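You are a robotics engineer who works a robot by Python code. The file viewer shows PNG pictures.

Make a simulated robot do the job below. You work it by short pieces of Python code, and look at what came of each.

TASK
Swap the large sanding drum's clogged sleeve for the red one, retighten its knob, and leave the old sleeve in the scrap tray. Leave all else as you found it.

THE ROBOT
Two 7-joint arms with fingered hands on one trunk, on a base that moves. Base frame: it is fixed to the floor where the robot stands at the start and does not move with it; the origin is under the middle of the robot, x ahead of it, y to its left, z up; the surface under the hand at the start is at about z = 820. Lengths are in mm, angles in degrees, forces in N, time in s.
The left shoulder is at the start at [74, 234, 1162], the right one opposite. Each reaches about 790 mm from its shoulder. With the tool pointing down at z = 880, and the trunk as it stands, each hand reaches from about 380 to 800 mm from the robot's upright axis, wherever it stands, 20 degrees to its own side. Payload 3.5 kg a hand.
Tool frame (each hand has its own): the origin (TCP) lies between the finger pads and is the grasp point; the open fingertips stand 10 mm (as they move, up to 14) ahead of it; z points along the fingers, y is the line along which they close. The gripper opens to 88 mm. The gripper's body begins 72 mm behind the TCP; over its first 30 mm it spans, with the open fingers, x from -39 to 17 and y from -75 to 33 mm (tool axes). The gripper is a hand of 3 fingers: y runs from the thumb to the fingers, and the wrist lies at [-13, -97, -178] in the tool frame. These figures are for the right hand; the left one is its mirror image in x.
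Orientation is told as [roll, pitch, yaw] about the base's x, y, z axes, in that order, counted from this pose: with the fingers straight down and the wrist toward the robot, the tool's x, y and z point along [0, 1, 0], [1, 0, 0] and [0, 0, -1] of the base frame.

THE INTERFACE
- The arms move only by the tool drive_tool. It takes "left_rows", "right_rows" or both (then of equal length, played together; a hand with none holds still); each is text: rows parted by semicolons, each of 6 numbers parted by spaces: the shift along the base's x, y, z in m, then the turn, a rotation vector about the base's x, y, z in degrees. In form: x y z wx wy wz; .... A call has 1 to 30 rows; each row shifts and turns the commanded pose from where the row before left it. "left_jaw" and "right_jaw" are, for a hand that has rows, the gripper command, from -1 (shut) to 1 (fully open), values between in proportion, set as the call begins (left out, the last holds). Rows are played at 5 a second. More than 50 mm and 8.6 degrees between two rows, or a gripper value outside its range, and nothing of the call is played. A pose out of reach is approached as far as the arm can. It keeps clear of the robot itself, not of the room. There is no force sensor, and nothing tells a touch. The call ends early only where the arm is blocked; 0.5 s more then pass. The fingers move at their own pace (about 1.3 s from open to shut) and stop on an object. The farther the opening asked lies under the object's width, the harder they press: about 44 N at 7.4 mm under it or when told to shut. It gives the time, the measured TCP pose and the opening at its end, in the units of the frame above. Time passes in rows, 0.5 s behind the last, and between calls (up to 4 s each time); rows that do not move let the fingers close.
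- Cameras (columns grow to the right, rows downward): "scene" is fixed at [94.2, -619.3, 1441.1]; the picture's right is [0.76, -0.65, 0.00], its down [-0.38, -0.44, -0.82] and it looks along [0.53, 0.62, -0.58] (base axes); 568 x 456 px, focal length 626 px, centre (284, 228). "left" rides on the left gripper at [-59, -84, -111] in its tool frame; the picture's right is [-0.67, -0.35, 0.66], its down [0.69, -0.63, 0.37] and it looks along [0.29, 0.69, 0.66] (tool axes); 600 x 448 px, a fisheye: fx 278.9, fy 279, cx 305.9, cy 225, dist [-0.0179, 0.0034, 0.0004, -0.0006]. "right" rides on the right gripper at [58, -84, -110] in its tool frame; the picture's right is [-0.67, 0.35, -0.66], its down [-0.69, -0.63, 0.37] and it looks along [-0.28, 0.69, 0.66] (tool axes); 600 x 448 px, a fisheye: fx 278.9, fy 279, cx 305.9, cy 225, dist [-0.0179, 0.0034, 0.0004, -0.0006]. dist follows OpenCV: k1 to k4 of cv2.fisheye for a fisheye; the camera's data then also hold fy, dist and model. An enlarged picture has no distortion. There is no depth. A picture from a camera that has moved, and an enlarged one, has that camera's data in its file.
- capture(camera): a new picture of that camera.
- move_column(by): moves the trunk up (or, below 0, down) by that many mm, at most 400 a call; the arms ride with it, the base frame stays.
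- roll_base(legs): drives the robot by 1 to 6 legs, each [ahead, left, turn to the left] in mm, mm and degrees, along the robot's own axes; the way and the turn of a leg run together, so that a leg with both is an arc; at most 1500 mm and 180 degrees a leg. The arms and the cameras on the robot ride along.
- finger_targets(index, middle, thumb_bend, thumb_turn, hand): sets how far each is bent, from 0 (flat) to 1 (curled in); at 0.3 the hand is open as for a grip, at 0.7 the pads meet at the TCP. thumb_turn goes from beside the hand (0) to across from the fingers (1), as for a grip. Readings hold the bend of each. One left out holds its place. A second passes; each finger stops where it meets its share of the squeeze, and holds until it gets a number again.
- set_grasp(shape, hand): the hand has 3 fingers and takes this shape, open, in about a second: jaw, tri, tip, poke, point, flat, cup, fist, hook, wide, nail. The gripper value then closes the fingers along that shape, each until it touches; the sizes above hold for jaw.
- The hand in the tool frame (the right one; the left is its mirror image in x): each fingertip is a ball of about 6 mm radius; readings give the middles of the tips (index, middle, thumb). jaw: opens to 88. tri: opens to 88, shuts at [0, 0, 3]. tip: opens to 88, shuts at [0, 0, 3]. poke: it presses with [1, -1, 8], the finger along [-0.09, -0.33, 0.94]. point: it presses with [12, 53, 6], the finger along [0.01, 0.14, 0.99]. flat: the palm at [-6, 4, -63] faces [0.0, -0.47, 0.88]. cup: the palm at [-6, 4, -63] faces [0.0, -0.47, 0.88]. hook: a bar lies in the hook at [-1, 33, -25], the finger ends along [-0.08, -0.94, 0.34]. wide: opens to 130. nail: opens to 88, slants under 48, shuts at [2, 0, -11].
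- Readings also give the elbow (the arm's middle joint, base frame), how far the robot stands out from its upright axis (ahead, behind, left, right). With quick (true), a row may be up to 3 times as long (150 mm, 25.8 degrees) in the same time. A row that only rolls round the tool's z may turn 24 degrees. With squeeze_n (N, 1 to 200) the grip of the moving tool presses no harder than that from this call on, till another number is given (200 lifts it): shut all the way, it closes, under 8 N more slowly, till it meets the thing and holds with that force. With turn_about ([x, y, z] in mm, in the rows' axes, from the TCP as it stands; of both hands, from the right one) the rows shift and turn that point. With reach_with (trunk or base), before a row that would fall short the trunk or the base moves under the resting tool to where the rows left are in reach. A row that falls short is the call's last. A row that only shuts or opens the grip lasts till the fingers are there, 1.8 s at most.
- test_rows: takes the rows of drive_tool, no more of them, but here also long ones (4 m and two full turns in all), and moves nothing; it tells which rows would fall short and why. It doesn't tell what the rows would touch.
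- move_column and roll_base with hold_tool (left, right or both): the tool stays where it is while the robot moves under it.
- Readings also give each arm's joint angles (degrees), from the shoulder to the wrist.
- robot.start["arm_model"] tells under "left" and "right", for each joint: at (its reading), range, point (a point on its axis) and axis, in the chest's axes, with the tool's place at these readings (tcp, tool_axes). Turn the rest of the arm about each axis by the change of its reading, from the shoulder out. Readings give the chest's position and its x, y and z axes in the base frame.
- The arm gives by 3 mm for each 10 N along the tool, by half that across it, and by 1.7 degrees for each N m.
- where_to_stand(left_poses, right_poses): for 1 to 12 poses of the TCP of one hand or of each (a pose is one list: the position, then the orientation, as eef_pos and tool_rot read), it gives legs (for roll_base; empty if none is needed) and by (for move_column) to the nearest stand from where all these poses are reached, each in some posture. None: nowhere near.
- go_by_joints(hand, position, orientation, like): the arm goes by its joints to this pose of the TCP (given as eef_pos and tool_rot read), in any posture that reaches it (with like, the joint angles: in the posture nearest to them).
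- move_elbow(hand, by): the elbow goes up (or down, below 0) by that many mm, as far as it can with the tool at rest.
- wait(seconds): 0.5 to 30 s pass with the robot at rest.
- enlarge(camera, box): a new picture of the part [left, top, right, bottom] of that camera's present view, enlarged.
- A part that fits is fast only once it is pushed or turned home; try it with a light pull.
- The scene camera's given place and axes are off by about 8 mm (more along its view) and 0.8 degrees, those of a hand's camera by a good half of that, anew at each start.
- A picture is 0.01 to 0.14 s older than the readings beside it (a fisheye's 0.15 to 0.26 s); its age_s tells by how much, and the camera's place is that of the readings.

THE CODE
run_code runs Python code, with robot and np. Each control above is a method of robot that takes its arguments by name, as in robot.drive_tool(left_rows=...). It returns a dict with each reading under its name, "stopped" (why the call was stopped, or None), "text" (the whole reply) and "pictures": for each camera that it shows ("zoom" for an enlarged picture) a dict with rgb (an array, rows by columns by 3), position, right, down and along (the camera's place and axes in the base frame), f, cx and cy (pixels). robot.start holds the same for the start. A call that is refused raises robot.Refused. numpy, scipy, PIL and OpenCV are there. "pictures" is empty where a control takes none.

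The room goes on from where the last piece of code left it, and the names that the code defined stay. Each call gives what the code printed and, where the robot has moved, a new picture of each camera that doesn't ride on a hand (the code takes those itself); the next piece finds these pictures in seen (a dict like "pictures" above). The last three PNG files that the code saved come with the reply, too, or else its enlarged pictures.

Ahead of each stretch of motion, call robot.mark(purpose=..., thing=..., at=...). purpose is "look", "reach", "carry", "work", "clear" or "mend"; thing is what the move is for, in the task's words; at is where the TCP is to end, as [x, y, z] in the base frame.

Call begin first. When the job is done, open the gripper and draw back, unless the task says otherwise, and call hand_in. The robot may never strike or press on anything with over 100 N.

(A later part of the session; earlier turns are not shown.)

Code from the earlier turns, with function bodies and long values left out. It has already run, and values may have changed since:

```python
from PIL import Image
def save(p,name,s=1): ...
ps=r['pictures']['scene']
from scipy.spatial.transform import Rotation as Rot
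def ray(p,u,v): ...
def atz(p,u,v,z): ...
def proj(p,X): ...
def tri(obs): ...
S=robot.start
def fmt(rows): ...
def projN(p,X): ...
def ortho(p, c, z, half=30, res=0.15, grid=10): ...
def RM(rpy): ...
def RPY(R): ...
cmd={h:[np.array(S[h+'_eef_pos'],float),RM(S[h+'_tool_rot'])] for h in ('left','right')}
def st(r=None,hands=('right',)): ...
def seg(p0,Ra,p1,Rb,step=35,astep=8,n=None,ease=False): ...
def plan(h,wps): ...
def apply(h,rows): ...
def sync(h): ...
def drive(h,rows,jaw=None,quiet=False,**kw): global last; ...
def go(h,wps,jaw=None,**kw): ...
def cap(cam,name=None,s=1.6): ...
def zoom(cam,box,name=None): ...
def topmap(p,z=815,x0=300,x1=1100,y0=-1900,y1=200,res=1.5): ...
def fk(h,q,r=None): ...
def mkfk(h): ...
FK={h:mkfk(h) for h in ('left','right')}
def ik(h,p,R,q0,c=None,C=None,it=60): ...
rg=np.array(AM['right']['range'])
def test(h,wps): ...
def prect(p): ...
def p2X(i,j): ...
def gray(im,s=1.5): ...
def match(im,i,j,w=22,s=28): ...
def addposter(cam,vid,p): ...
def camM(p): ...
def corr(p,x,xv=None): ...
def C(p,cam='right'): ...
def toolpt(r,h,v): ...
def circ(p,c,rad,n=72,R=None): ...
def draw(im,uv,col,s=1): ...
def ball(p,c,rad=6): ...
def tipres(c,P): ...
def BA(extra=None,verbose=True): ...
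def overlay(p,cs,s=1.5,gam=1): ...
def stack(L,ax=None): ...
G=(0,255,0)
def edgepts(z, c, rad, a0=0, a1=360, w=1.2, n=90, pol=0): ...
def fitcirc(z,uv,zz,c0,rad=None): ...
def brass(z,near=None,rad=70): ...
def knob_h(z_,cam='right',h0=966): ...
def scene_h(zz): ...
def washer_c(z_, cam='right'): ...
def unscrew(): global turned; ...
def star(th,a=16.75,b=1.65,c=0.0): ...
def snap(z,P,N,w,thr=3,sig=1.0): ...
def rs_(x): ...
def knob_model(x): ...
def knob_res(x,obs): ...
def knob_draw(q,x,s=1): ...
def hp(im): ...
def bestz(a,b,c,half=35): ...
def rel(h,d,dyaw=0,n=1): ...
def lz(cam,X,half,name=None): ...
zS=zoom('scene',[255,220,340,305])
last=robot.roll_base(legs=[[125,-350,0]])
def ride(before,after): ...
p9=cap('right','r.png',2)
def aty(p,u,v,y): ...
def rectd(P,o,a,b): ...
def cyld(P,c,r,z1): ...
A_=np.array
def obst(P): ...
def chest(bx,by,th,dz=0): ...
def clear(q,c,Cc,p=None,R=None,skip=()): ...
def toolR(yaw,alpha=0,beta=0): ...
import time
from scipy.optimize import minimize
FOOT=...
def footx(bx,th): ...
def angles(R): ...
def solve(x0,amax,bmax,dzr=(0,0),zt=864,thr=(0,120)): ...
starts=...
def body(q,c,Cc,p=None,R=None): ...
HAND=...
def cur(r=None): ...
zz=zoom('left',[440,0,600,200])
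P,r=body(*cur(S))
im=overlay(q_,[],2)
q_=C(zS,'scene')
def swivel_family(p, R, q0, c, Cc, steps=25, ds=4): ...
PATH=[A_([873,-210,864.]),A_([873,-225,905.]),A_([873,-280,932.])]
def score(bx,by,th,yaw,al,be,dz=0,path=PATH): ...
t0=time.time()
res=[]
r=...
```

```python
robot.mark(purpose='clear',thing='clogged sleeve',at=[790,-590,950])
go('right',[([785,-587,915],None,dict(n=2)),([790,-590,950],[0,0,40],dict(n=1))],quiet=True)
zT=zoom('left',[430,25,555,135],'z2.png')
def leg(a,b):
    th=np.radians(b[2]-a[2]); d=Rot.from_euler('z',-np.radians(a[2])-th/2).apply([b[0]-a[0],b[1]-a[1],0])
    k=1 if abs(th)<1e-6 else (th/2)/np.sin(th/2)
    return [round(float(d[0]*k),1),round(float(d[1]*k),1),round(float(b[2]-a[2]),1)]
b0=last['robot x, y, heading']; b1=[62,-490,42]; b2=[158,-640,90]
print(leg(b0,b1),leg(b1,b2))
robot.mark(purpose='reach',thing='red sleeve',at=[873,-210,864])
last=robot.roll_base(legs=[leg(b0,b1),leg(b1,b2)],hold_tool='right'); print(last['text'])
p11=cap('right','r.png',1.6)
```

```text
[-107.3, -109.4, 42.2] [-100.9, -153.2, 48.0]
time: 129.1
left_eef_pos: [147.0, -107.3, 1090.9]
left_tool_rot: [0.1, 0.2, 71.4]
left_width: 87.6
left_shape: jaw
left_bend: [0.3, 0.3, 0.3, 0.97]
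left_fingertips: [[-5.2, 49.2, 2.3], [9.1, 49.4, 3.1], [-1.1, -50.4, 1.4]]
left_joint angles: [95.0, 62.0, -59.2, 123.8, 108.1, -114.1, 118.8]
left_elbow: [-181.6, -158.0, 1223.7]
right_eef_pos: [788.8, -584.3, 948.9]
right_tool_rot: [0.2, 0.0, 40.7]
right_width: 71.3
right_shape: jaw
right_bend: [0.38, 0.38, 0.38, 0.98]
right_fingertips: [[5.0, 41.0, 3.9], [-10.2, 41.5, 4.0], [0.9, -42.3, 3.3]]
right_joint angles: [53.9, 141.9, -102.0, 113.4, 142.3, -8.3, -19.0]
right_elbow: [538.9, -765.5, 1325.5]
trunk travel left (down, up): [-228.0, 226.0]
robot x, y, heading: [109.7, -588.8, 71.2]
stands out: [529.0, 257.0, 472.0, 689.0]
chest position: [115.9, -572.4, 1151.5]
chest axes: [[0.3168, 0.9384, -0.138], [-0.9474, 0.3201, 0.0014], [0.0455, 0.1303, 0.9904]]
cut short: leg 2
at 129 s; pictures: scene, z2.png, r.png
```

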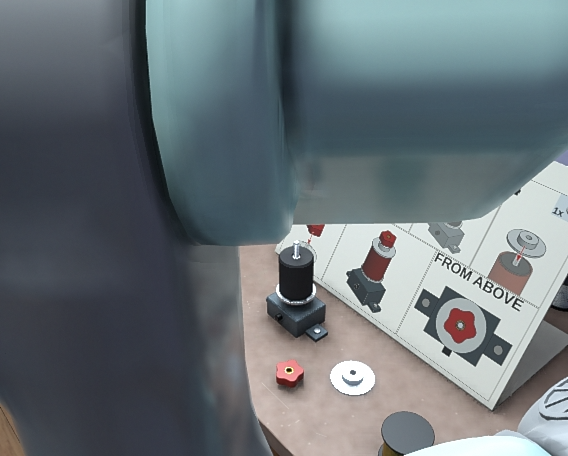

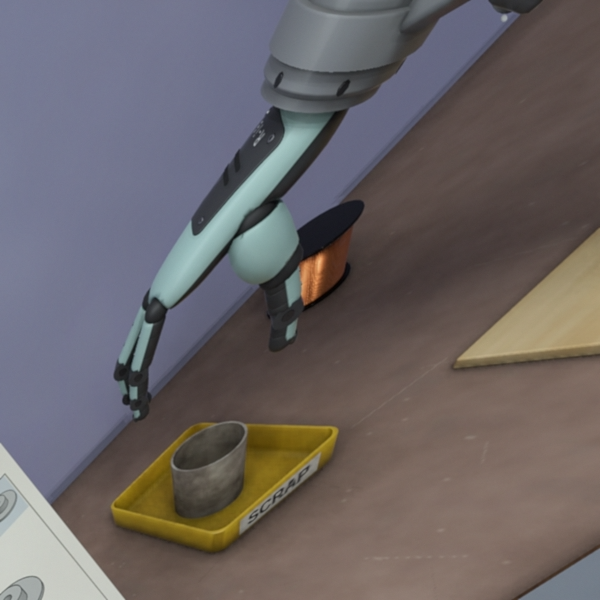

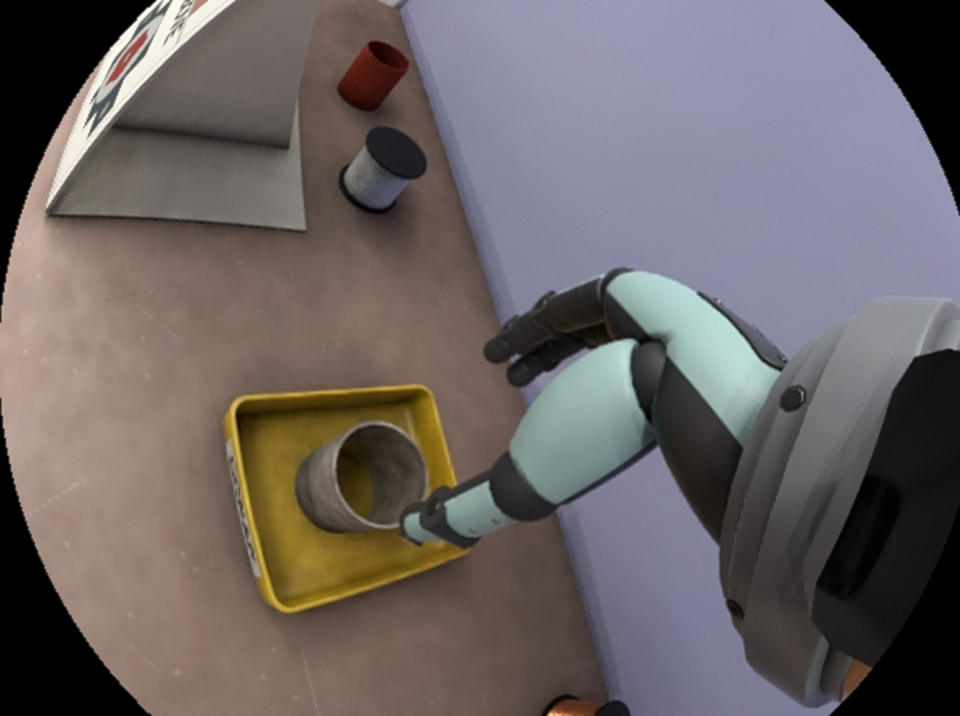

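```python
sync('right'); sync('left'); print(last['stopped'])
np.set_printoptions(precision=0,suppress=True,linewidth=200)
q0,c,Cc,p_,R_=cur()
for tgt,yaw,al in (([790,-620,1000],45,20),([790,-640,1000],45,32),([800,-640,1030],45,0)):
    R=toolR(yaw,al); fam=swivel_family(A_(tgt,float),R,[-20,55,30,95,90,-60,0],c,Cc,steps=14,ds=6)
    print(tgt,yaw,al,RPY(R))
    for q1 in fam[::3]:
        tr=[];cl=[]
        for s in np.linspace(0,1,13):
            q=q0+(q1-q0)*s; x,_,_,_=FK['right'](q); tr.append(c+Cc@x); cl.append(clear(q,c,Cc))
        tr=A_(tr); print('  ',q1,'elb',body(q1,c,Cc)[0][8],'min',tr.min(0),'max',tr.max(0),min(cl))
```

```text
None
[790, -620, 1000] 45 20 [20.  0. 45.]
   [-62.  59.  67.  95. 133. -71.   9.] elb [ 520. -876. 1147.] min [ 636. -620.  872.] max [ 790. -361. 1000.] (np.float64(-33.80177193676039), 'poster', 28)
   [-42.  53.  72.  95. 125. -94.  23.] elb [ 528. -853. 1064.] min [ 624. -620.  910.] max [ 790. -322. 1000.] (np.float64(-23.493090415761355), 'poster', 27)
   [ -22.   48.   79.   96.  122. -120.   36.] elb [ 544. -800.  999.] min [ 614. -620.  939.] max [ 790. -298. 1018.] (np.float64(-19.521605779263684), 'poster', 26)
   [  -6.   46.   85.   96.  127. -148.   50.] elb [ 563. -739.  966.] min [ 605. -620.  952.] max [ 790. -292. 1075.] (np.float64(-10.604215791337767), 'poster', 20)
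[790, -640, 1000] 45 32 [32.  0. 45.]
   [-60.  60.  65.  84. 150. -79.   4.] elb [ 523. -874. 1141.] min [ 658. -640.  876.] max [ 790. -366. 1000.] (np.float64(-30.992795349896873), 'poster', 28)
   [-42.  53.  72.  85. 138. -99.  20.] elb [ 528. -852. 1065.] min [ 646. -640.  917.] max [ 790. -324. 1000.] (np.float64(-40.38114834610719), 'poster', 28)
   [ -23.   49.   81.   85.  133. -123.   36.] elb [ 545. -804. 1006.] min [ 636. -640.  947.] max [ 790. -296. 1025.] (np.float64(-20.83355114086593), 'poster', 26)
   [  -9.   48.   89.   85.  137. -150.   52.] elb [ 564. -751.  977.] min [ 625. -640.  952.] max [ 790. -291. 1084.] (np.float64(-20.89853997903481), 'poster', 24)
[800, -640, 1030] 45 0 [ 0.  0. 45.]
   [-61.  57.  76. 104. 113. -79.  19.] elb [ 513. -880. 1142.] min [ 617. -640.  882.] max [ 800. -353. 1030.] (np.float64(-22.067580317547325), 'poster', 26)
   [ -38.   53.   79.  105.  111. -105.   27.] elb [ 532. -846. 1057.] min [ 610. -640.  918.] max [ 800. -321. 1030.] (np.float64(-23.80812943685315), 'poster', 26)
   [ -18.   50.   83.  105.  113. -132.   37.] elb [ 556. -785.  998.] min [ 606. -640.  943.] max [ 800. -304. 1046.] (np.float64(-15.334136270577805), 'poster', 22)
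   [  -3.   49.   86.  105.  122. -160.   51.] elb [ 575. -726.  973.] min [ 598. -640.  951.] max [ 800. -307. 1089.] (np.float64(-14.449804850805531), 'poster', 26)
at 129 s; pictures: none, as the robot has not moved
```

```python
for b in ((110,-589,71.2),(158,-640,90),(140,-620,80)):
    print(b,score(*b,45,32,0),score(*b,42,35,0))
for tgt in ([820,-620,950],[850,-620,950],[870,-600,950],[870,-560,950],[870,-520,945]):
    R=toolR(45,32); fam=swivel_family(A_(tgt,float),R,q0,c,Cc,steps=30,ds=6)
    print(tgt)
    for q1 in fam[::5]: print('   ',q1,'elb',body(q1,c,Cc)[0][8],round(clear(q1,c,Cc)[0]))
```

```text
(110, -589, 71.2) None None
(158, -640, 90) [(23, 'wall', 24, (996, 1115), 53), (23, 'wall', 24, (987, 1158), 60), (23, 'wall', 24, (966, 1185), 68)] [(21, 'wall', 24, (981, 1119), 54), (21, 'wall', 24, (982, 1154), 61), (21, 'wall', 24, (961, 1181), 69)]
(140, -620, 80) [(14, 'poster', 13, (1031, 1082), 43), (22, 'poster', 14, (1013, 1142), 52), (23, 'wall', 24, (980, 1171), 64)] [(20, 'poster', 13, (1009, 1101), 45), (21, 'wall', 24, (999, 1140), 54), (21, 'wall', 24, (974, 1169), 65)]
[820, -620, 950]
[850, -620, 950]
    [ 128.  144. -137.   60.  164.  -77.  -16.] elb [ 576. -795. 1153.] 46
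[870, -600, 950]
    [ 137.  140. -143.   53.  164.  -79.  -16.] elb [ 595. -770. 1150.] 26
[870, -560, 950]
    [ 137.  137. -146.   58.  164.  -71.  -15.] elb [ 602. -762. 1158.] 26
[870, -520, 945]
at 129 s; pictures: none, as the robot has not moved
```

```python
for tgt,al in (([830,-560,970],20),([850,-520,960],25),([860,-500,960],25),([860,-500,960],32),([865,-480,950],20),([865,-470,950],32)):
    R=toolR(45,al); fam=swivel_family(A_(tgt,float),R,[54,90,-80,65,140,-40,-10],c,Cc,steps=20,ds=6)
    print(tgt,al)
    for q1 in fam[::4]:
        tr=[];cl=[]
        for s in np.linspace(0,1,13):
            q=q0+(q1-q0)*s; x,_,_,_=FK['right'](q); tr.append(c+Cc@x); cl.append(clear(q,c,Cc))
        tr=A_(tr); m=min(cl); print('  ',q1,'elb',body(q1,c,Cc)[0][8],'min',tr.min(0),'max',tr.max(0),round(m[0]),m[1:])
```

```text
[830, -560, 970] 20
   [ 120.  146. -125.   86.  137.  -60.   -1.] elb [ 560. -812. 1170.] min [ 788. -585.  952.] max [ 830. -560.  981.] 60 ('old', 21)
   [  93.  137. -121.   87.  164.  -45.  -23.] elb [ 571. -790. 1242.] min [ 788. -585.  952.] max [ 830. -560.  970.] 60 ('old', 21)
[850, -520, 960] 25
   [ 143.  146. -133.   75.  130.  -70.    6.] elb [ 585. -777. 1120.] min [ 788. -585.  952.] max [ 851. -520.  984.] 50 ('wall', 24)
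   [ 117.  134. -135.   77.  157.  -52.  -13.] elb [ 596. -771. 1198.] min [ 788. -585.  952.] max [ 850. -520.  960.] 50 ('wall', 24)
[860, -500, 960] 25
   [ 148.  144. -137.   72.  129.  -69.    6.] elb [ 597. -760. 1122.] min [ 788. -585.  952.] max [ 860. -500.  978.] 40 ('wall', 24)
   [ 122.  131. -139.   74.  157.  -52.  -13.] elb [ 607. -755. 1197.] min [ 788. -585.  945.] max [ 860. -500.  960.] 40 ('wall', 24)
[860, -500, 960] 32
   [ 132.  132. -147.   67.  164.  -59.  -13.] elb [ 610. -750. 1180.] min [ 788. -585.  943.] max [ 860. -500.  960.] 36 ('wall', 24)
   [ 155.  145. -139.   66.  135.  -76.    6.] elb [ 599. -750. 1107.] min [ 788. -585.  952.] max [ 864. -500.  985.] 35 ('wall', 24)
[865, -480, 950] 20
   [ 155.  144. -141.   74.  118.  -68.   10.] elb [ 602. -748. 1111.] min [ 788. -585.  950.] max [ 865. -480.  974.] 38 ('wall', 24)
   [ 129.  130. -143.   75.  144.  -48.   -7.] elb [ 613. -746. 1191.] min [ 788. -585.  938.] max [ 865. -480.  952.] 38 ('wall', 24)
[865, -470, 950] 32
at 129 s; pictures: none, as the robot has not moved
```

```python
def pose(q,c=None,Cc=None):
    if c is None: _,c,Cc,_,_=cur()
    x,Rq,_,_=FK['right'](q); return c+Cc@x,Cc@Rq
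def pathinfo(qa,qb,n=13):
    tr=A_([pose(qa+(qb-qa)*s)[0] for s in np.linspace(0,1,n)]); cl=min(clear(qa+(qb-qa)*s,c,Cc) for s in np.linspace(0,1,n))
    d=tr[-1]-tr[0]; t=np.clip((tr-tr[0])@d/(d@d),0,1); dev=np.linalg.norm(tr-tr[0]-t[:,None]*d,axis=1).max()
    return round(cl[0]),cl[1:],round(dev),round(min(tr[0,2],tr[-1,2])-tr[:,2].min())
for q2t,ezmax in ((98,1400),(90,1400),(80,1150),(70,1080)):
  for s0 in ([54,q2t,-102,70,142,-20,-19],[20,q2t,-30,70,120,-50,0]):
    def cost(x):
        q=x*50; p,R=pose(q); return (((q-q0)/60)**2).sum()*.3+(Rot.from_matrix(R@toolR(45,25).T).magnitude()/.3)**2+(((p-[860,-520,950])/80)**2).sum()
    def iq(x):
        q=x*50; out=[]
        for s in np.linspace(.15,1,7):
            P,r=body(q0+(q-q0)*s,c,Cc); o=obst(P[9:]); out+=[(o[k]-r[9:]).min()-38 for k in ('poster','wall','spool','old','bench')]
        return np.r_[A_(out)/50,(ezmax-P[8,2])/50]
    lo=rg[:,0]+12.; hi=rg[:,1]-12.; hi[1]=q2t
    s=minimize(cost,A_(s0)/50,constraints=[dict(type='ineq',fun=iq)],bounds=list(zip(lo/50,hi/50)),method='SLSQP',options=dict(maxiter=60)); q1=s.x*50; p,R=pose(q1)
    print(q2t,q1,p,A_(angles(R)),'elb',body(q1,c,Cc)[0][8],pathinfo(q0,q1),round(s.fun,1))
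```

```text
98 [  66.   98. -122.  126.  114.  137.   81.] [ 772. -474.  973.] [-12. 150. -48.] elb [ 657. -626. 1191.] (26, ('poster', 21), 57, 12) 88.2
98 [ -5.  98. -14.  64. 152. -52. -22.] [ 878. -434.  913.] [63.  9. -3.] elb [ 647. -685. 1177.] (35, ('spool', 20), 39, 0) 4.8
90 [ 120.   90.  -76.  132. -152. -152. -160.] [ 406. -444. 1159.] [ -8. -30. -32.] elb [ 625. -562. 1303.] (13, ('poster', 27), 361, 20) 68.0
90 [ 10.  90. -22.  59. 152. -43. -49.] [ 901. -375.  902.] [77. -3. 11.] elb [ 653. -666. 1136.] (37, ('poster', 30), 43, 0) 11.0
80 [  71.  -11.  135.  132. -152.  126.   86.] [ 647. -382. 1005.] [-7. 79. 52.] elb [ 350. -345.  984.] (-20, ('poster', 26), 549, 0) 44.7
80 [  90.   56.  -80.  131.  147. -152.  -71.] [ 432. -280.  965.] [-49.  27. -13.] elb [ 588. -397. 1183.] (10, ('poster', 24), 102, 73) 71.1
70 [ 137.   62.  108.   26.  122. -122.  128.] [ 773. -595. 1610.] [149. 115.  61.] elb [ 575. -495. 1355.] (28, ('wall', 32), 312, 0) 175.5
70 [  26.   70.   36.   57. -145.  117.  123.] [ 859. -386. 1027.] [65. 22. -2.] elb [ 651. -613. 1074.] (28, ('poster', 30), 301, 0) 17.3
at 129 s; pictures: none, as the robot has not moved
```

```python
for tgt,yaw,al in (([870,-460,945],55,15),([865,-480,945],55,20),([870,-450,945],50,22),([865,-500,950],55,20),([865,-470,945],60,15)):
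    R=toolR(yaw,al); fam=swivel_family(A_(tgt,float),R,[-15,85,0,64,140,-60,-10],c,Cc,steps=20,ds=4)
    print(tgt,yaw,al)
    for q1 in fam[::3]: print('  ',q1,'elb',body(q1,c,Cc)[0][8],pathinfo(q0,q1),round(clear(q1,c,Cc)[0]))
```

```text
[870, -460, 945] 55 15
   [-48. 100.  25.  68. 162. -47. -22.] elb [ 632. -717. 1208.] (20, ('poster', 30), 82, 27) 39
   [-36.  93.  24.  69. 147. -53. -11.] elb [ 632. -732. 1179.] (5, ('poster', 30), 101, 21) 39
   [-26.  85.  27.  70. 132. -62.  -1.] elb [ 630. -740. 1140.] (-8, ('poster', 30), 128, 12) 39
   [-16.  76.  33.  71. 120. -74.   6.] elb [ 627. -736. 1094.] (-24, ('poster', 28), 163, 0) 39
   [ -6.  68.  41.  71. 110. -88.  12.] elb [ 622. -717. 1049.] (-26, ('poster', 28), 200, 0) 39
   [   5.   60.   49.   72.  101. -104.   16.] elb [ 617. -682. 1011.] (-28, ('poster', 27), 238, 0) 39
   [  16.   53.   59.   72.   93. -119.   18.] elb [ 612. -635.  987.] (-26, ('poster', 27), 277, 0) 39
   [  28.   47.   69.   73.   85. -134.   18.] elb [ 608. -580.  980.] (-22, ('poster', 25), 320, 0) 39
[865, -480, 945] 55 20
   [-45.  95.  25.  66. 164. -54. -21.] elb [ 629. -735. 1192.] (22, ('poster', 30), 101, 31) 41
   [-35.  88.  28.  67. 148. -60. -10.] elb [ 627. -747. 1158.] (4, ('poster', 30), 125, 23) 41
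   [-25.  80.  33.  68. 134. -70.  -1.] elb [ 624. -750. 1118.] (-11, ('poster', 28), 156, 9) 41
   [-15.  72.  39.  69. 122. -83.   7.] elb [ 620. -740. 1074.] (-27, ('poster', 28), 191, 0) 39
   [ -4.  64.  47.  69. 113. -97.  13.] elb [ 616. -715. 1033.] (-27, ('poster', 27), 227, 0) 38
   [   7.   57.   56.   70.  105. -113.   17.] elb [ 613. -676. 1001.] (-23, ('poster', 24), 263, 0) 37
   [  18.   51.   66.   70.   97. -128.   20.] elb [ 611. -628.  984.] (-19, ('poster', 25), 300, 0) 37
   [  30.   48.   77.   70.   89. -143.   22.] elb [ 610. -575.  985.] (-21, ('poster', 24), 341, 0) 37
[870, -450, 945] 50 22
   [-38.  98.  17.  67. 164. -49. -16.] elb [ 635. -718. 1194.] (15, ('poster', 30), 74, 20) 33
   [-31.  92.  20.  67. 151. -53.  -7.] elb [ 634. -729. 1169.] (0, ('poster', 30), 94, 16) 33
   [-23.  84.  25.  68. 135. -62.   3.] elb [ 631. -736. 1131.] (-13, ('poster', 30), 124, 7) 33
   [-14.  75.  32.  68. 122. -74.  11.] elb [ 627. -731. 1087.] (-19, ('poster', 28), 159, 0) 33
   [ -4.  67.  40.  69. 112. -87.  17.] elb [ 622. -711. 1045.] (-22, ('poster', 28), 197, 0) 33
   [   6.   59.   50.   70.  103. -102.   21.] elb [ 617. -677. 1009.] (-29, ('poster', 27), 235, 0) 33
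   [  17.   52.   60.   70.   94. -118.   23.] elb [ 612. -630.  986.] (-25, ('poster', 27), 275, 0) 33
   [  29.   47.   71.   70.   85. -132.   23.] elb [ 608. -577.  981.] (-22, ('poster', 25), 320, 0) 33
[865, -500, 950] 55 20
   [-51.  93.  32.  67. 164. -56. -21.] elb [ 623. -747. 1193.] (22, ('poster', 30), 123, 42) 41
   [-40.  86.  33.  67. 149. -62. -11.] elb [ 621. -759. 1160.] (7, ('poster', 30), 145, 32) 41
   [-29.  79.  37.  68. 135. -72.  -2.] elb [ 618. -761. 1119.] (-12, ('poster', 28), 175, 16) 41
   [-18.  71.  43.  69. 124. -85.   6.] elb [ 615. -751. 1075.] (-29, ('poster', 28), 208, 0) 39
   [ -7.  64.  51.  69. 114. -99.  13.] elb [ 613. -725. 1034.] (-28, ('poster', 27), 242, 0) 38
   [   5.   57.   59.   70.  107. -115.   18.] elb [ 611. -686. 1003.] (-23, ('poster', 27), 276, 0) 37
   [  16.   52.   69.   70.  100. -131.   21.] elb [ 611. -638.  987.] (-21, ('poster', 25), 310, 0) 37
   [  29.   49.   79.   70.   92. -147.   24.] elb [ 613. -586.  987.] (-21, ('poster', 24), 347, 0) 37
[865, -470, 945] 60 15
   [-43.  97.  24.  67. 161. -54. -24.] elb [ 632. -726. 1195.] (23, ('poster', 30), 90, 26) 46
   [-32.  89.  26.  68. 145. -60. -13.] elb [ 630. -739. 1161.] (5, ('poster', 30), 114, 18) 44
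   [-22.  81.  31.  69. 131. -71.  -4.] elb [ 628. -742. 1120.] (-13, ('poster', 28), 145, 5) 42
   [-12.  72.  38.  69. 120. -84.   4.] elb [ 624. -732. 1075.] (-26, ('poster', 28), 181, 0) 40
   [ -2.  64.  45.  70. 111. -98.   9.] elb [ 620. -706. 1033.] (-28, ('poster', 27), 217, 0) 39
   [   9.   57.   54.   70.  103. -114.   13.] elb [ 616. -666. 1002.] (-22, ('poster', 27), 254, 0) 39
   [  20.   51.   64.   71.   95. -130.   16.] elb [ 612. -617.  985.] (-19, ('poster', 25), 293, 0) 39
   [  33.   47.   75.   71.   86. -144.   16.] elb [ 610. -563.  987.] (-22, ('poster', 24), 337, 0) 39
at 129 s; pictures: none, as the robot has not moved
```

```python
for tgt,yaw,al in (([875,-480,940],60,12),([878,-455,935],62,10),([880,-500,940],60,15),([880,-520,930],65,10)):
    R=toolR(yaw,al); print(tgt,yaw,al); test('right',[(tgt,R)])
    for sd in (q0,[-15,95,0,64,140,-60,-10]):
        fam=swivel_family(A_(tgt,float),R,sd,c,Cc,steps=30,ds=4)
        if fam:
            k=np.argmin([abs(q[1]-107) for q in fam]); print('   ',fam[0],fam[k],fam[-1],clear(fam[k],c,Cc))
```

```text
[875, -480, 940] 60 12
right hand would fall short: row 4 (row 4: joint 3, 5 at its end (1 is at the shoulder); short by 4.0 mm and 1.0 degrees; another posture of the arm reaches the last pose; with reach_with the robot looks for a place from which the rows are in reach)
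    [-46.  98.  23.  66. 162. -51. -28.] [-46.  98.  23.  66. 162. -51. -28.] [  63.   47.  103.   70.   31. -142.  -21.] (np.float64(38.86580455125568), 'wall', 24)
[878, -455, 935] 62 10
right hand would fall short: row 5 (row 5: joint 3, 5 at its end (1 is at the shoulder); short by 11.0 mm and 2.0 degrees; another posture of the arm reaches the last pose; with reach_with the robot looks for a place from which the rows are in reach)
    [-32. 102.   7.  65. 164. -49. -30.] [-32. 102.   7.  65. 164. -49. -30.] [  66.   45.  103.   69.   22. -134.  -29.] (np.float64(38.43996348725102), 'wall', 24)
[880, -500, 940] 60 15
right hand would fall short: row 4 (row 4: joint 3, 5 at its end (1 is at the shoulder); short by 10.0 mm and 2.0 degrees; another posture of the arm reaches the last pose; with reach_with the robot looks for a place from which the rows are in reach)
    [-39.  94.  21.  62. 162. -59. -26.] [-39.  94.  21.  62. 162. -59. -26.] [  62.   52.  107.   65.   30. -143.  -20.] (np.float64(31.497547514091252), 'wall', 24)
[880, -520, 930] 65 10
right hand would fall short: row 4 (row 4: joint 3, 5 at its end (1 is at the shoulder); short by 8.0 mm and 2.0 degrees; another posture of the arm reaches the last pose; with reach_with the robot looks for a place from which the rows are in reach)
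    [-45.  94.  24.  63. 164. -58. -35.] [-45.  94.  24.  63. 164. -58. -35.] [  61.   52.  108.   66.   28. -143.  -30.] (np.float64(37.44808876515617), 'wall', 18)
at 129 s; pictures: scene
```

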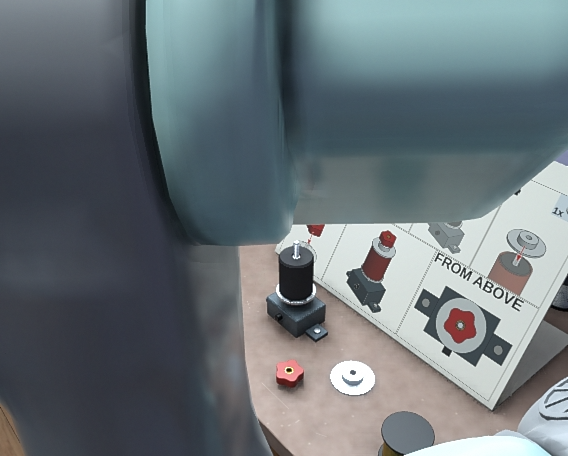

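```python
res=[]
for x in (860,875):
 for y in (-430,-460,-490):
  for z_ in (925,945):
   for yaw,al in ((60,0),(70,0),(80,0),(65,10),(75,10)):
    R=toolR(yaw,al); fam=swivel_family(A_([x,y,z_],float),R,[-10,97,-5,64,152,-52,-22],c,Cc,steps=5,ds=3)
    fam=[q for q in fam if q[1]<101 and q[4]<160]
    if len(fam)<3: continue
    fam.sort(key=lambda q:-q[1]); pi=[pathinfo(q0,q,9) for q in fam[:4]]
    res.append((min(p[0] for p in pi[:3]),(x,y,z_),yaw,al,fam[1],pi))
for r in sorted(res,key=lambda r:-r[0])[:8]: print(r)
```

```text
(40, (875, -430, 925), 80, 0, array([ -9.,  99.,  -9.,  65., 155., -54., -42.]), [(42, ('wall', 18), 31, 0), (42, ('wall', 18), 36, 0), (40, ('poster', 30), 43, 0), (33, ('poster', 30), 49, 0)])
(32, (875, -460, 925), 80, 0, array([-25.,  97.,   8.,  66., 155., -56., -43.]), [(38, ('spool', 20), 57, 3), (38, ('poster', 28), 65, 3), (32, ('poster', 28), 73, 2), (25, ('poster', 28), 82, 2)])
(28, (875, -430, 925), 65, 10, array([-10.,  98.,  -8.,  64., 156., -52., -26.]), [(40, ('poster', 30), 33, 0), (34, ('poster', 30), 38, 0), (28, ('poster', 30), 45, 0), (22, ('poster', 30), 52, 0)])
(27, (875, -430, 945), 80, 0, array([-14.,  98.,   2.,  65., 151., -58., -37.]), [(39, ('poster', 30), 39, 0), (33, ('poster', 30), 46, 0), (27, ('poster', 30), 53, 0), (20, ('poster', 30), 62, 0)])
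(26, (875, -460, 925), 70, 0, array([-39.,  99.,  18.,  71., 149., -44., -34.]), [(27, ('spool', 20), 70, 12), (28, ('spool', 20), 75, 12), (26, ('poster', 28), 81, 11), (20, ('poster', 28), 88, 11)])
(25, (875, -490, 925), 65, 10, array([-35.,  93.,  19.,  65., 155., -57., -29.]), [(25, ('spool', 20), 94, 14), (27, ('spool', 20), 101, 13), (25, ('poster', 30), 109, 11), (19, ('poster', 30), 117, 9)])
(24, (875, -460, 925), 65, 10, array([-25.,  96.,   8.,  65., 155., -54., -27.]), [(36, ('poster', 30), 60, 4), (30, ('poster', 30), 68, 4), (24, ('poster', 30), 76, 3), (18, ('poster', 30), 85, 2)])
(24, (875, -460, 945), 80, 0, array([-30.,  97.,  16.,  66., 153., -58., -40.]), [(34, ('poster', 28), 68, 11), (29, ('poster', 28), 75, 10), (24, ('poster', 28), 82, 9), (18, ('poster', 28), 90, 7)])
at 129 s; pictures: none, as the robot has not moved
```

```python
np.set_printoptions(precision=1,suppress=True,linewidth=200)
robot.mark(purpose='reach',thing='red sleeve',at=[873,-210,864])
last=robot.go_by_joints(hand='right',position=[875,-430,928],orientation=[0,0,80],like=[-8,99,-10,65,156,-54,-42]); cmd['right']=[A_([875.,-430,928]),RM([0,0,80])]
st(); print(clear(*cur()))
p12=cap('right','r.png',1.6)
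```

```text
t 132.4 stopped None
right [874.7, -429.8, 927.3] [-0.1, 0.0, 80.0] w 71.3 | cmd [ 875. -430.  928.] [ 0.  0. 80.]
   tips [[5.0, 41.0, 3.9], [-10.2, 41.5, 4.0], [-0.8, -41.9, 2.5]] bend [0.38, 0.38, 0.38, 0.98] q [-12.6, 94.1, 4.2, 65.3, 145.1, -58.9, -34.6] elb [642.2, -700.8, 1162.4]
(np.float64(40.46887463689518), 'wall', 18)
at 132 s; pictures: scene, r.png
```

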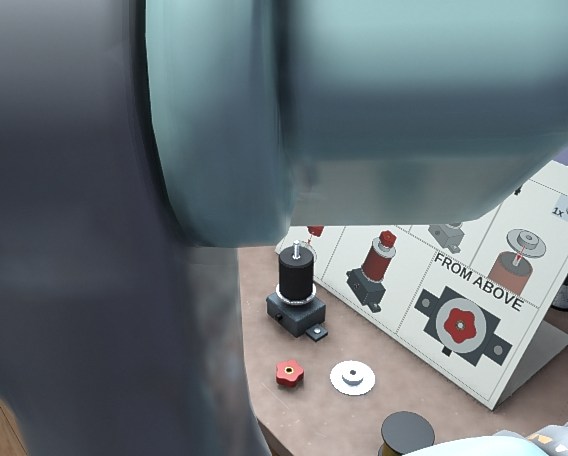

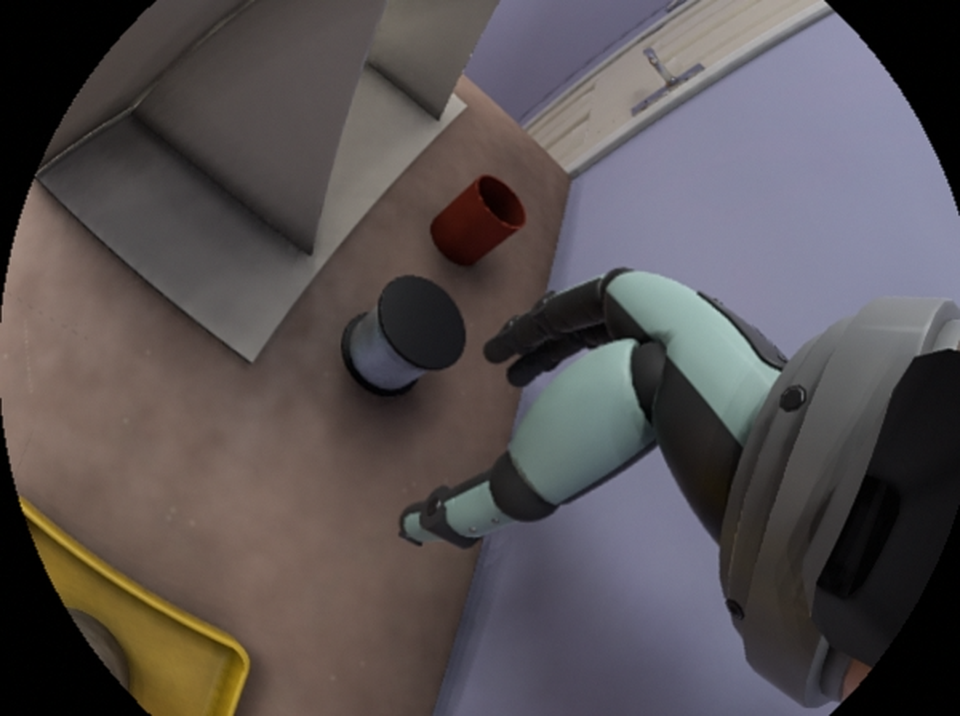

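```python
last=robot.move_elbow(hand='right',by=-140); st(); print(clear(*cur()))
p13=cap('right'); zR=lz('right',[873,-210,850],45,'z1.png')
Image.fromarray(np.hstack([ortho(C(p13),(870,-280),820,150,.5,50),ortho(C(p9),(870,-280),820,150,.5,50),ortho(C(p11),(870,-280),820,150,.5,50)])).save('o.png')
for b in ((150,-620,84),(160,-630,88),(165,-620,90),(170,-640,90)):
    print(b,score(*b,45,32,0))
```

```text
t 133.7 stopped None
right [874.2, -429.7, 927.3] [0.0, 0.0, 79.9] w 71.3 | cmd [ 875. -430.  928.] [ 0.  0. 80.]
   tips [[5.0, 41.0, 3.9], [-10.2, 41.5, 4.0], [-0.8, -41.9, 2.5]] bend [0.38, 0.38, 0.38, 0.98] q [9.6, 62.8, 39.5, 67.1, 103.7, -101.5, -11.9] elb [627.0, -667.1, 1026.9]
(np.float64(36.449937887099736), 'wall', 18)
(150, -620, 84) [(23, 'poster', 13, (996, 1108), 51), (23, 'wall', 24, (996, 1155), 58), (23, 'wall', 24, (969, 1180), 67)]
(160, -630, 88) [(23, 'wall', 24, (983, 1124), 55), (23, 'wall', 24, (983, 1160), 62), (23, 'wall', 24, (963, 1187), 69)]
(165, -620, 90) [(23, 'wall', 24, (977, 1133), 59), (23, 'wall', 24, (979, 1166), 65), (23, 'wall', 24, (957, 1192), 72)]
(170, -640, 90) [(23, 'wall', 24, (979, 1129), 58), (23, 'wall', 24, (972, 1166), 64), (23, 'wall', 24, (958, 1193), 72)]
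at 134 s; pictures: scene, z1.png, o.png
```

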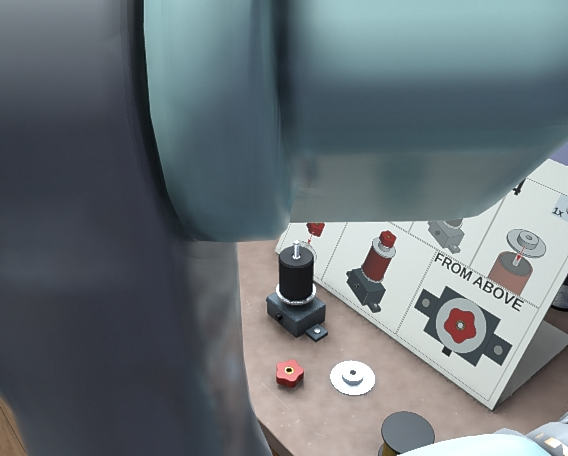

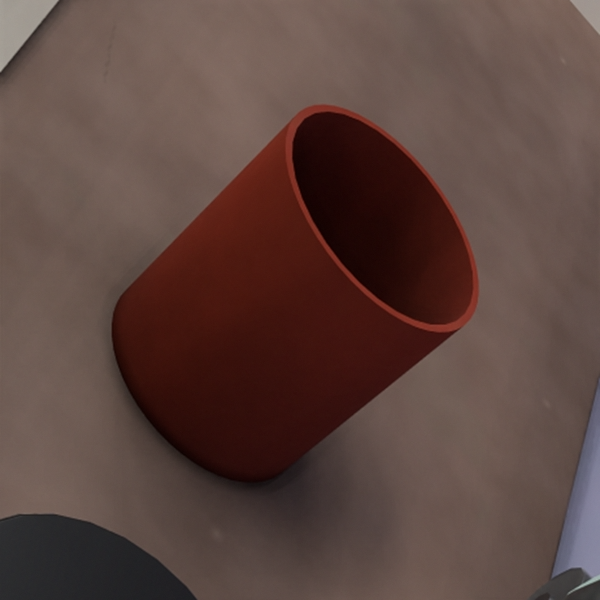

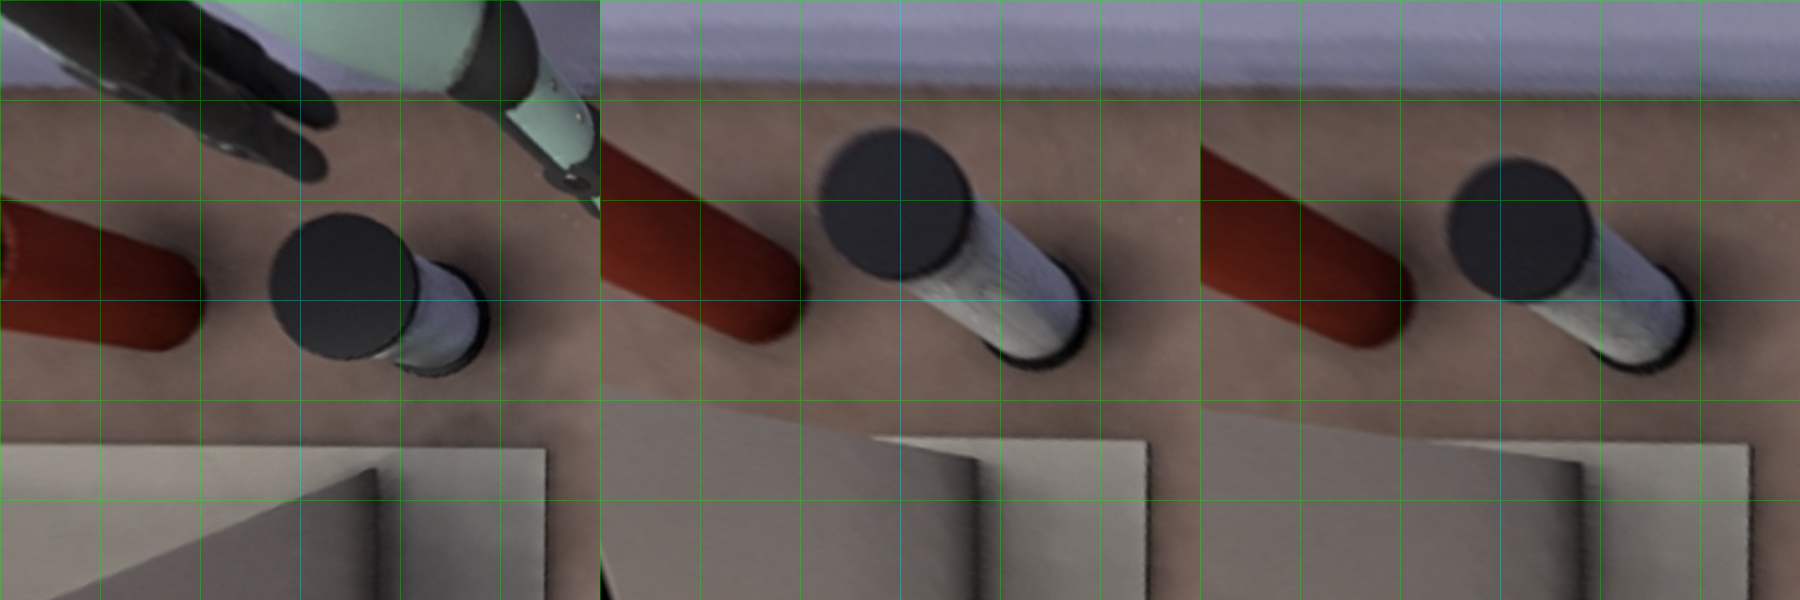

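```python
q=C(zR); top=np.array([(320,104),(295,118),(286,155),(305,222),(350,285),(400,322),(445,332),(472,315),(478,280),(455,215),(410,155),(360,115)])
for h in (878,880,882): print(h,fitcirc(q,top,h,A_([870,-206.])))
print(fitcirc(q,A_([(112,325),(120,365),(150,418),(200,465),(245,482),(275,478)]),820,A_([870,-206.])))
b0=last['robot x, y, heading']; b2=[155,-622,86]
last=robot.roll_base(legs=[leg(b0,b2)],hold_tool='right'); print(last['text']); print(clear(*cur()))
```

```text
878 (array([ 870.4, -206.2,   26.5]), np.float64(0.18623345567092642), 12)
880 (array([ 869.6, -209.8,   26.2]), np.float64(0.1838799639472608), 12)
882 (array([ 869. , -213. ,   25.5]), np.float64(0.10929548902534947), 12)
(array([ 870.4, -206.1,   26.7]), np.float64(0.09899421164678834), 6)
time: 136.8
left_eef_pos: [69.5, -147.5, 1090.8]
left_tool_rot: [0.2, 0.2, 86.1]
left_width: 87.6
left_shape: jaw
left_bend: [0.3, 0.3, 0.3, 0.97]
left_fingertips: [[-5.2, 49.2, 2.3], [9.1, 49.4, 3.1], [-1.1, -50.4, 1.4]]
left_joint angles: [95.0, 62.1, -59.1, 123.9, 108.2, -114.1, 118.8]
left_elbow: [-235.2, -279.4, 1222.3]
right_eef_pos: [873.9, -428.7, 928.2]
right_tool_rot: [0.2, -0.2, 80.3]
right_width: 71.3
right_shape: jaw
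right_bend: [0.38, 0.38, 0.38, 0.98]
right_fingertips: [[5.0, 41.0, 3.9], [-10.2, 41.5, 4.0], [-0.8, -41.9, 2.5]]
right_joint angles: [-17.9, 53.9, 62.6, 83.1, 106.9, -101.9, -5.1]
right_elbow: [647.3, -682.3, 1012.5]
trunk travel left (down, up): [-228.0, 226.0]
robot x, y, heading: [152.9, -618.6, 86.3]
stands out: [528.0, 252.0, 472.0, 761.0]
chest position: [157.7, -604.8, 1152.1]
chest axes: [[0.0671, 0.9882, -0.1379], [-0.9977, 0.068, 0.0017], [0.0111, 0.1375, 0.9904]]
(np.float64(34.8915689975496), 'wall', 18)
at 137 s; pictures: scene
```

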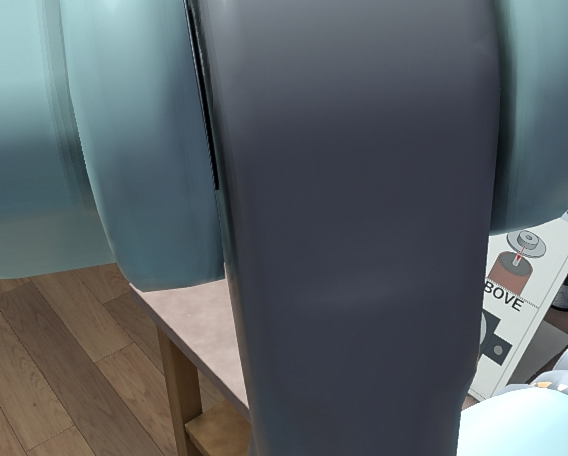

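```python
def obst(P):
    return dict(poster=rectd(P,A_([609,-408,825.]),A_([0,421.,0]),A_([149,0,261.]))-3,strut=rectd(P,A_([789,-321,822.]),A_([0,4.,0]),A_([-62,0,210.]))-2,
      wall=974-P[:,0],bench=np.where(P[:,0]>380,P[:,2]-820,999),spool=cyld(P,A_([861,-347]),29,872),old=cyld(P,A_([783,-587]),27,884),copper=cyld(P,A_([880,-800]),29,875),drum=cyld(P,A_([535,-122]),30,957),gold=cyld(P,A_([478,-372]),30,875))
sync('right')
def along(wps,ez=(990,1130),n=3):
    q,c,Cc,p,R=cur(); p,R=cmd['right']
    for w in wps:
        p1=A_(w[0],float); R1=w[1]; rv=Rot.from_matrix(R1@R.T).as_rotvec()
        for s in np.arange(1,n+1)/n:
            pp=p+(p1-p)*s; RR=Rot.from_rotvec(rv*s).as_matrix()@R; fam=swivel_family(pp,RR,q,c,Cc,steps=14,ds=5)
            L=[(body(f,c,Cc)[0][8][2],clear(f,c,Cc,pp,RR,skip=('bench',)),f) for f in fam]; L=[l for l in L if ez[0]<l[0]<ez[1] and body(l[2],c,Cc)[0][8][1]<-560]
            if L: q=L[len(L)//2][2]
            print(pp.round(),A_(angles(RR)).round(),[(round(l[0]),round(l[1][0]),l[1][1][0]+str(l[1][2])) for l in L[::2]],q.round())
        p,R=p1,R1
RG=toolR(46,32); RED=A_([870.2,-207.])
W=[([872,-330,922],toolR(52,26)),([*RED,905],RG),([*RED,864],RG)]
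along(W); test('right',W)
```

```text
[ 873. -396.  926.] [71.  9.  2.] [(1127, 37, 'w18'), (1086, 35, 'w18'), (1044, 35, 'w18'), (1007, 34, 'w18')] [-24.  61.  53.  79. 111. -84.   1.]
[ 873. -363.  924.] [61. 17.  1.] [(1122, 33, 'w18'), (1083, 32, 'w18'), (1042, 31, 'w18'), (1006, 30, 'w18')] [-20.  63.  48.  76. 110. -80.  12.]
[ 872. -330.  922.] [52. 26. -0.] [(1116, 25, 'p32'), (1078, 25, 'p32'), (1039, 25, 'p32'), (1004, 25, 'p32')] [-20.  67.  40.  73. 113. -69.  20.]
[ 871. -289.  916.] [50. 28.  0.] [(1126, 24, 'p32'), (1092, 24, 'p32'), (1055, 24, 'p32'), (1020, 24, 'p32'), (990, 24, 'p32')] [-12.  69.  33.  69. 111. -66.  22.]
[ 871. -248.  911.] [48. 30.  0.] [(1129, 26, 'p32'), (1101, 26, 'p32'), (1068, 26, 'p32'), (1035, 26, 'p32'), (1005, 26, 'p32')] [ -5.  73.  21.  64. 113. -58.  22.]
[ 870. -207.  905.] [46. 32. -0.] [(1124, 15, 'p13'), (1102, 17, 'p13'), (1075, 19, 'p13'), (1047, 19, 'p13')] [  5.  79.   1.  58. 122. -49.  20.]
[ 870. -207.  891.] [46. 32.  0.] [(1115, 14, 'p13'), (1093, 18, 'p13'), (1067, 21, 'p13')] [  6.  77.   0.  57. 122. -48.  18.]
[ 870. -207.  878.] [46. 32.  0.] [(1095, 18, 'p13'), (1071, 22, 'p13')] [  7.  76.  -0.  55. 121. -48.  16.]
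[ 870. -207.  864.] [46. 32.  0.] [] [  7.  76.  -0.  55. 121. -48.  16.]
every row is in reach
at 137 s; pictures: scene
```

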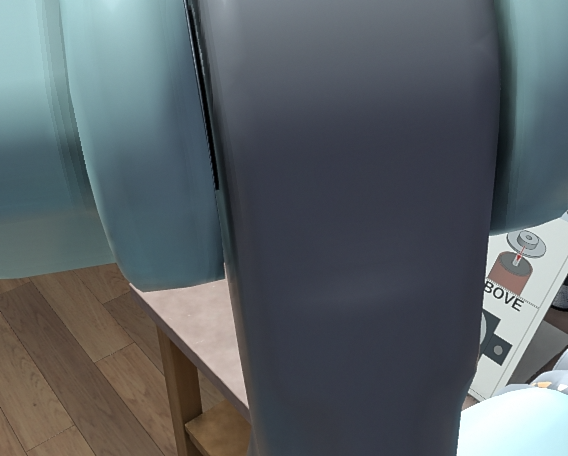

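```python
RG=toolR(46,36)
along([([872,-330,922],toolR(52,29)),([*RED,905],RG),([*RED,864],RG)],n=2)
go('right',[([872,-330,922],toolR(52,29),dict(n=6)),([871,-275,915],toolR(48,34),dict(n=3))]); print(clear(*cur()))
p14=cap('right','r.png',1.6)
```

```text
[ 873. -379.  925.] [66. 15.  2.] [(1123, 31, 'w18'), (1083, 30, 'w18'), (1043, 29, 'w18'), (1007, 28, 'w18')] [-21.  62.  50.  76. 112. -83.   6.]
[ 872. -330.  922.] [52. 29.  0.] [(1127, 28, 'w18'), (1093, 26, 'w18'), (1055, 25, 'w18'), (1020, 24, 'w18')] [-19.  67.  41.  71. 116. -70.  18.]
[ 871. -268.  914.] [49. 32.  0.] [(1127, 30, 'w18'), (1098, 28, 'w18'), (1066, 27, 'w18'), (1033, 26, 'w18'), (1003, 26, 'w18')] [ -6.  68.  30.  65. 113. -65.  21.]
[ 870. -207.  905.] [46. 36.  0.] [(1125, 18, 'p13'), (1105, 21, 'p13'), (1082, 24, 'p13'), (1056, 25, 'p13')] [  6.  81.  -3.  56. 134. -47.  13.]
[ 870. -207.  884.] [46. 36.  0.] [(1091, 24, 'p13'), (1069, 27, 'p13')] [  7.  75.   2.  53. 126. -50.  13.]
[ 870. -207.  864.] [46. 36.  0.] [] [  7.  75.   2.  53. 126. -50.  13.]
t 139.1 stopped None
right [871.7, -277.2, 914.4] [33.9, 0.4, 47.9] w 71.3 | cmd [ 871. -275.  915.] [34.  0. 48.]
   tips [[5.0, 41.0, 3.9], [-10.2, 41.5, 4.0], [-0.8, -41.9, 2.5]] bend [0.38, 0.38, 0.38, 0.98] q [2.9, 56.7, 46.7, 66.6, 99.3, -84.3, 27.5] elb [660.3, -589.9, 1001.2]
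(np.float64(24.472761191801965), 'wall', 18)
at 139 s; pictures: scene, r.png
```

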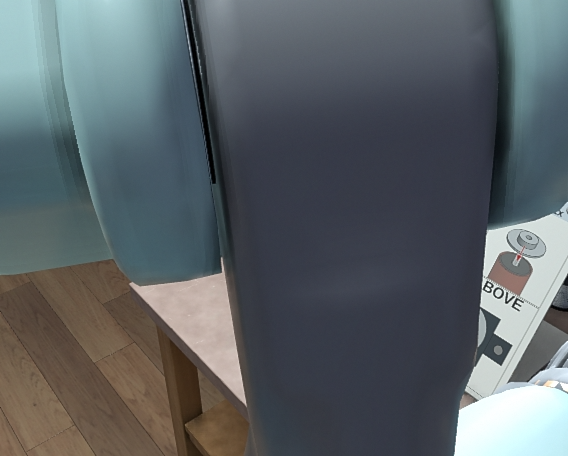

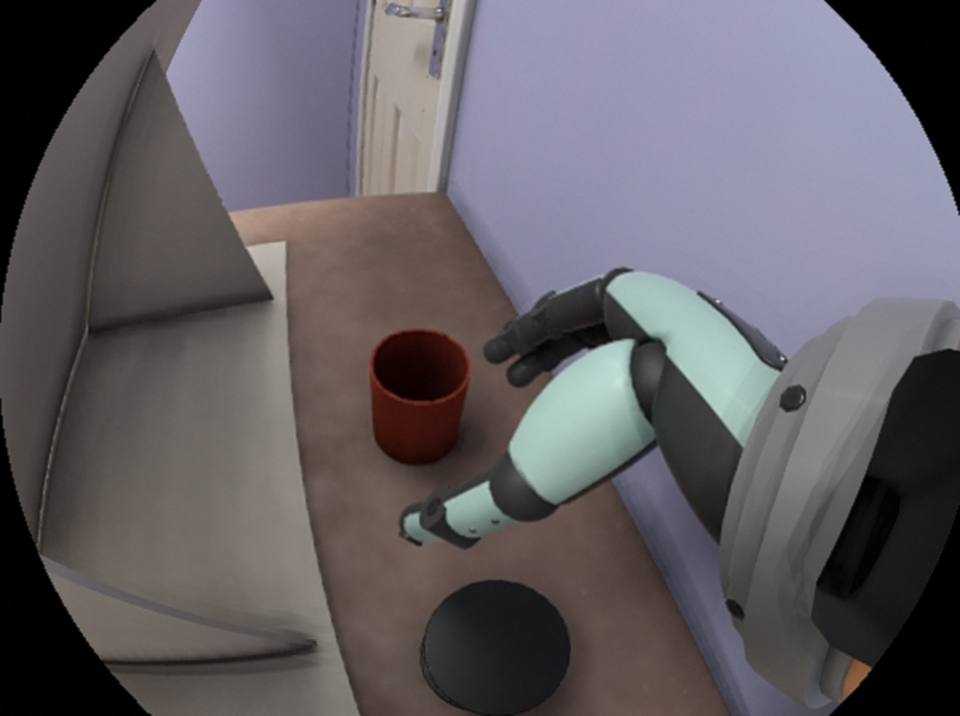

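```python
zR=lz('right',[*RED,852],55,'z1.png'); q=C(zR)
cc=np.r_[RED,879.5]
for w in (3,1,.7):
    x,e,n=fitcirc(q,edgepts(q,cc,25.9,w=w),879.5,cc); cc=np.r_[x[:2],879.5]
print(x,e,n)
az=np.degrees(np.arctan2(*(q['position'][:2]-RED)[::-1])); cb=np.r_[x[:2],820]
print(fitcirc(q,edgepts(q,cb,25.9,az-70,az+70,w=2.5),820,cb))
Image.fromarray(overlay(q,[(cc,25.9,G),(cb,25.9,G)])).save('z1.png')
q,c,Cc,p,R=cur()
for pp in ([*RED,900],[*RED,864]):
    fam=swivel_family(A_(pp),RG,q,c,Cc,steps=14,ds=4)
    print([(tuple(body(f,c,Cc)[0][8][1:].round()),round(clear(f,c,Cc,A_(pp),RG,skip=('bench',))[0])) for f in fam[::2]])
```

```text
[ 870.4 -210.2   25.9] 0.04859725782833024 50
(array([ 870.5, -209.7,   26. ]), np.float64(0.026862336977011125), 90)
[((np.float64(-558.0), np.float64(1122.0)), 18), ((np.float64(-562.0), np.float64(1107.0)), 20), ((np.float64(-565.0), np.float64(1089.0)), 23), ((np.float64(-565.0), np.float64(1070.0)), 25), ((np.float64(-561.0), np.float64(1049.0)), 25), ((np.float64(-552.0), np.float64(1028.0)), 23), ((np.float64(-539.0), np.float64(1010.0)), 18), ((np.float64(-520.0), np.float64(994.0)), 11), ((np.float64(-498.0), np.float64(984.0)), -4), ((np.float64(-473.0), np.float64(980.0)), -20), ((np.float64(-447.0), np.float64(983.0)), -37), ((np.float64(-422.0), np.float64(992.0)), -44), ((np.float64(-400.0), np.float64(1007.0)), -36), ((np.float64(-382.0), np.float64(1025.0)), -29)]
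[((np.float64(-550.0), np.float64(1096.0)), 22), ((np.float64(-553.0), np.float64(1082.0)), 25), ((np.float64(-556.0), np.float64(1067.0)), 28), ((np.float64(-555.0), np.float64(1049.0)), 29), ((np.float64(-551.0), np.float64(1031.0)), 29), ((np.float64(-543.0), np.float64(1013.0)), 26), ((np.float64(-531.0), np.float64(997.0)), 20), ((np.float64(-514.0), np.float64(985.0)), 10), ((np.float64(-494.0), np.float64(977.0)), -3), ((np.float64(-471.0), np.float64(974.0)), -17), ((np.float64(-448.0), np.float64(978.0)), -31), ((np.float64(-425.0), np.float64(986.0)), -39), ((np.float64(-405.0), np.float64(1000.0)), -45), ((np.float64(-389.0), np.float64(1017.0)), -38)]
at 139 s; pictures: z1.png
```

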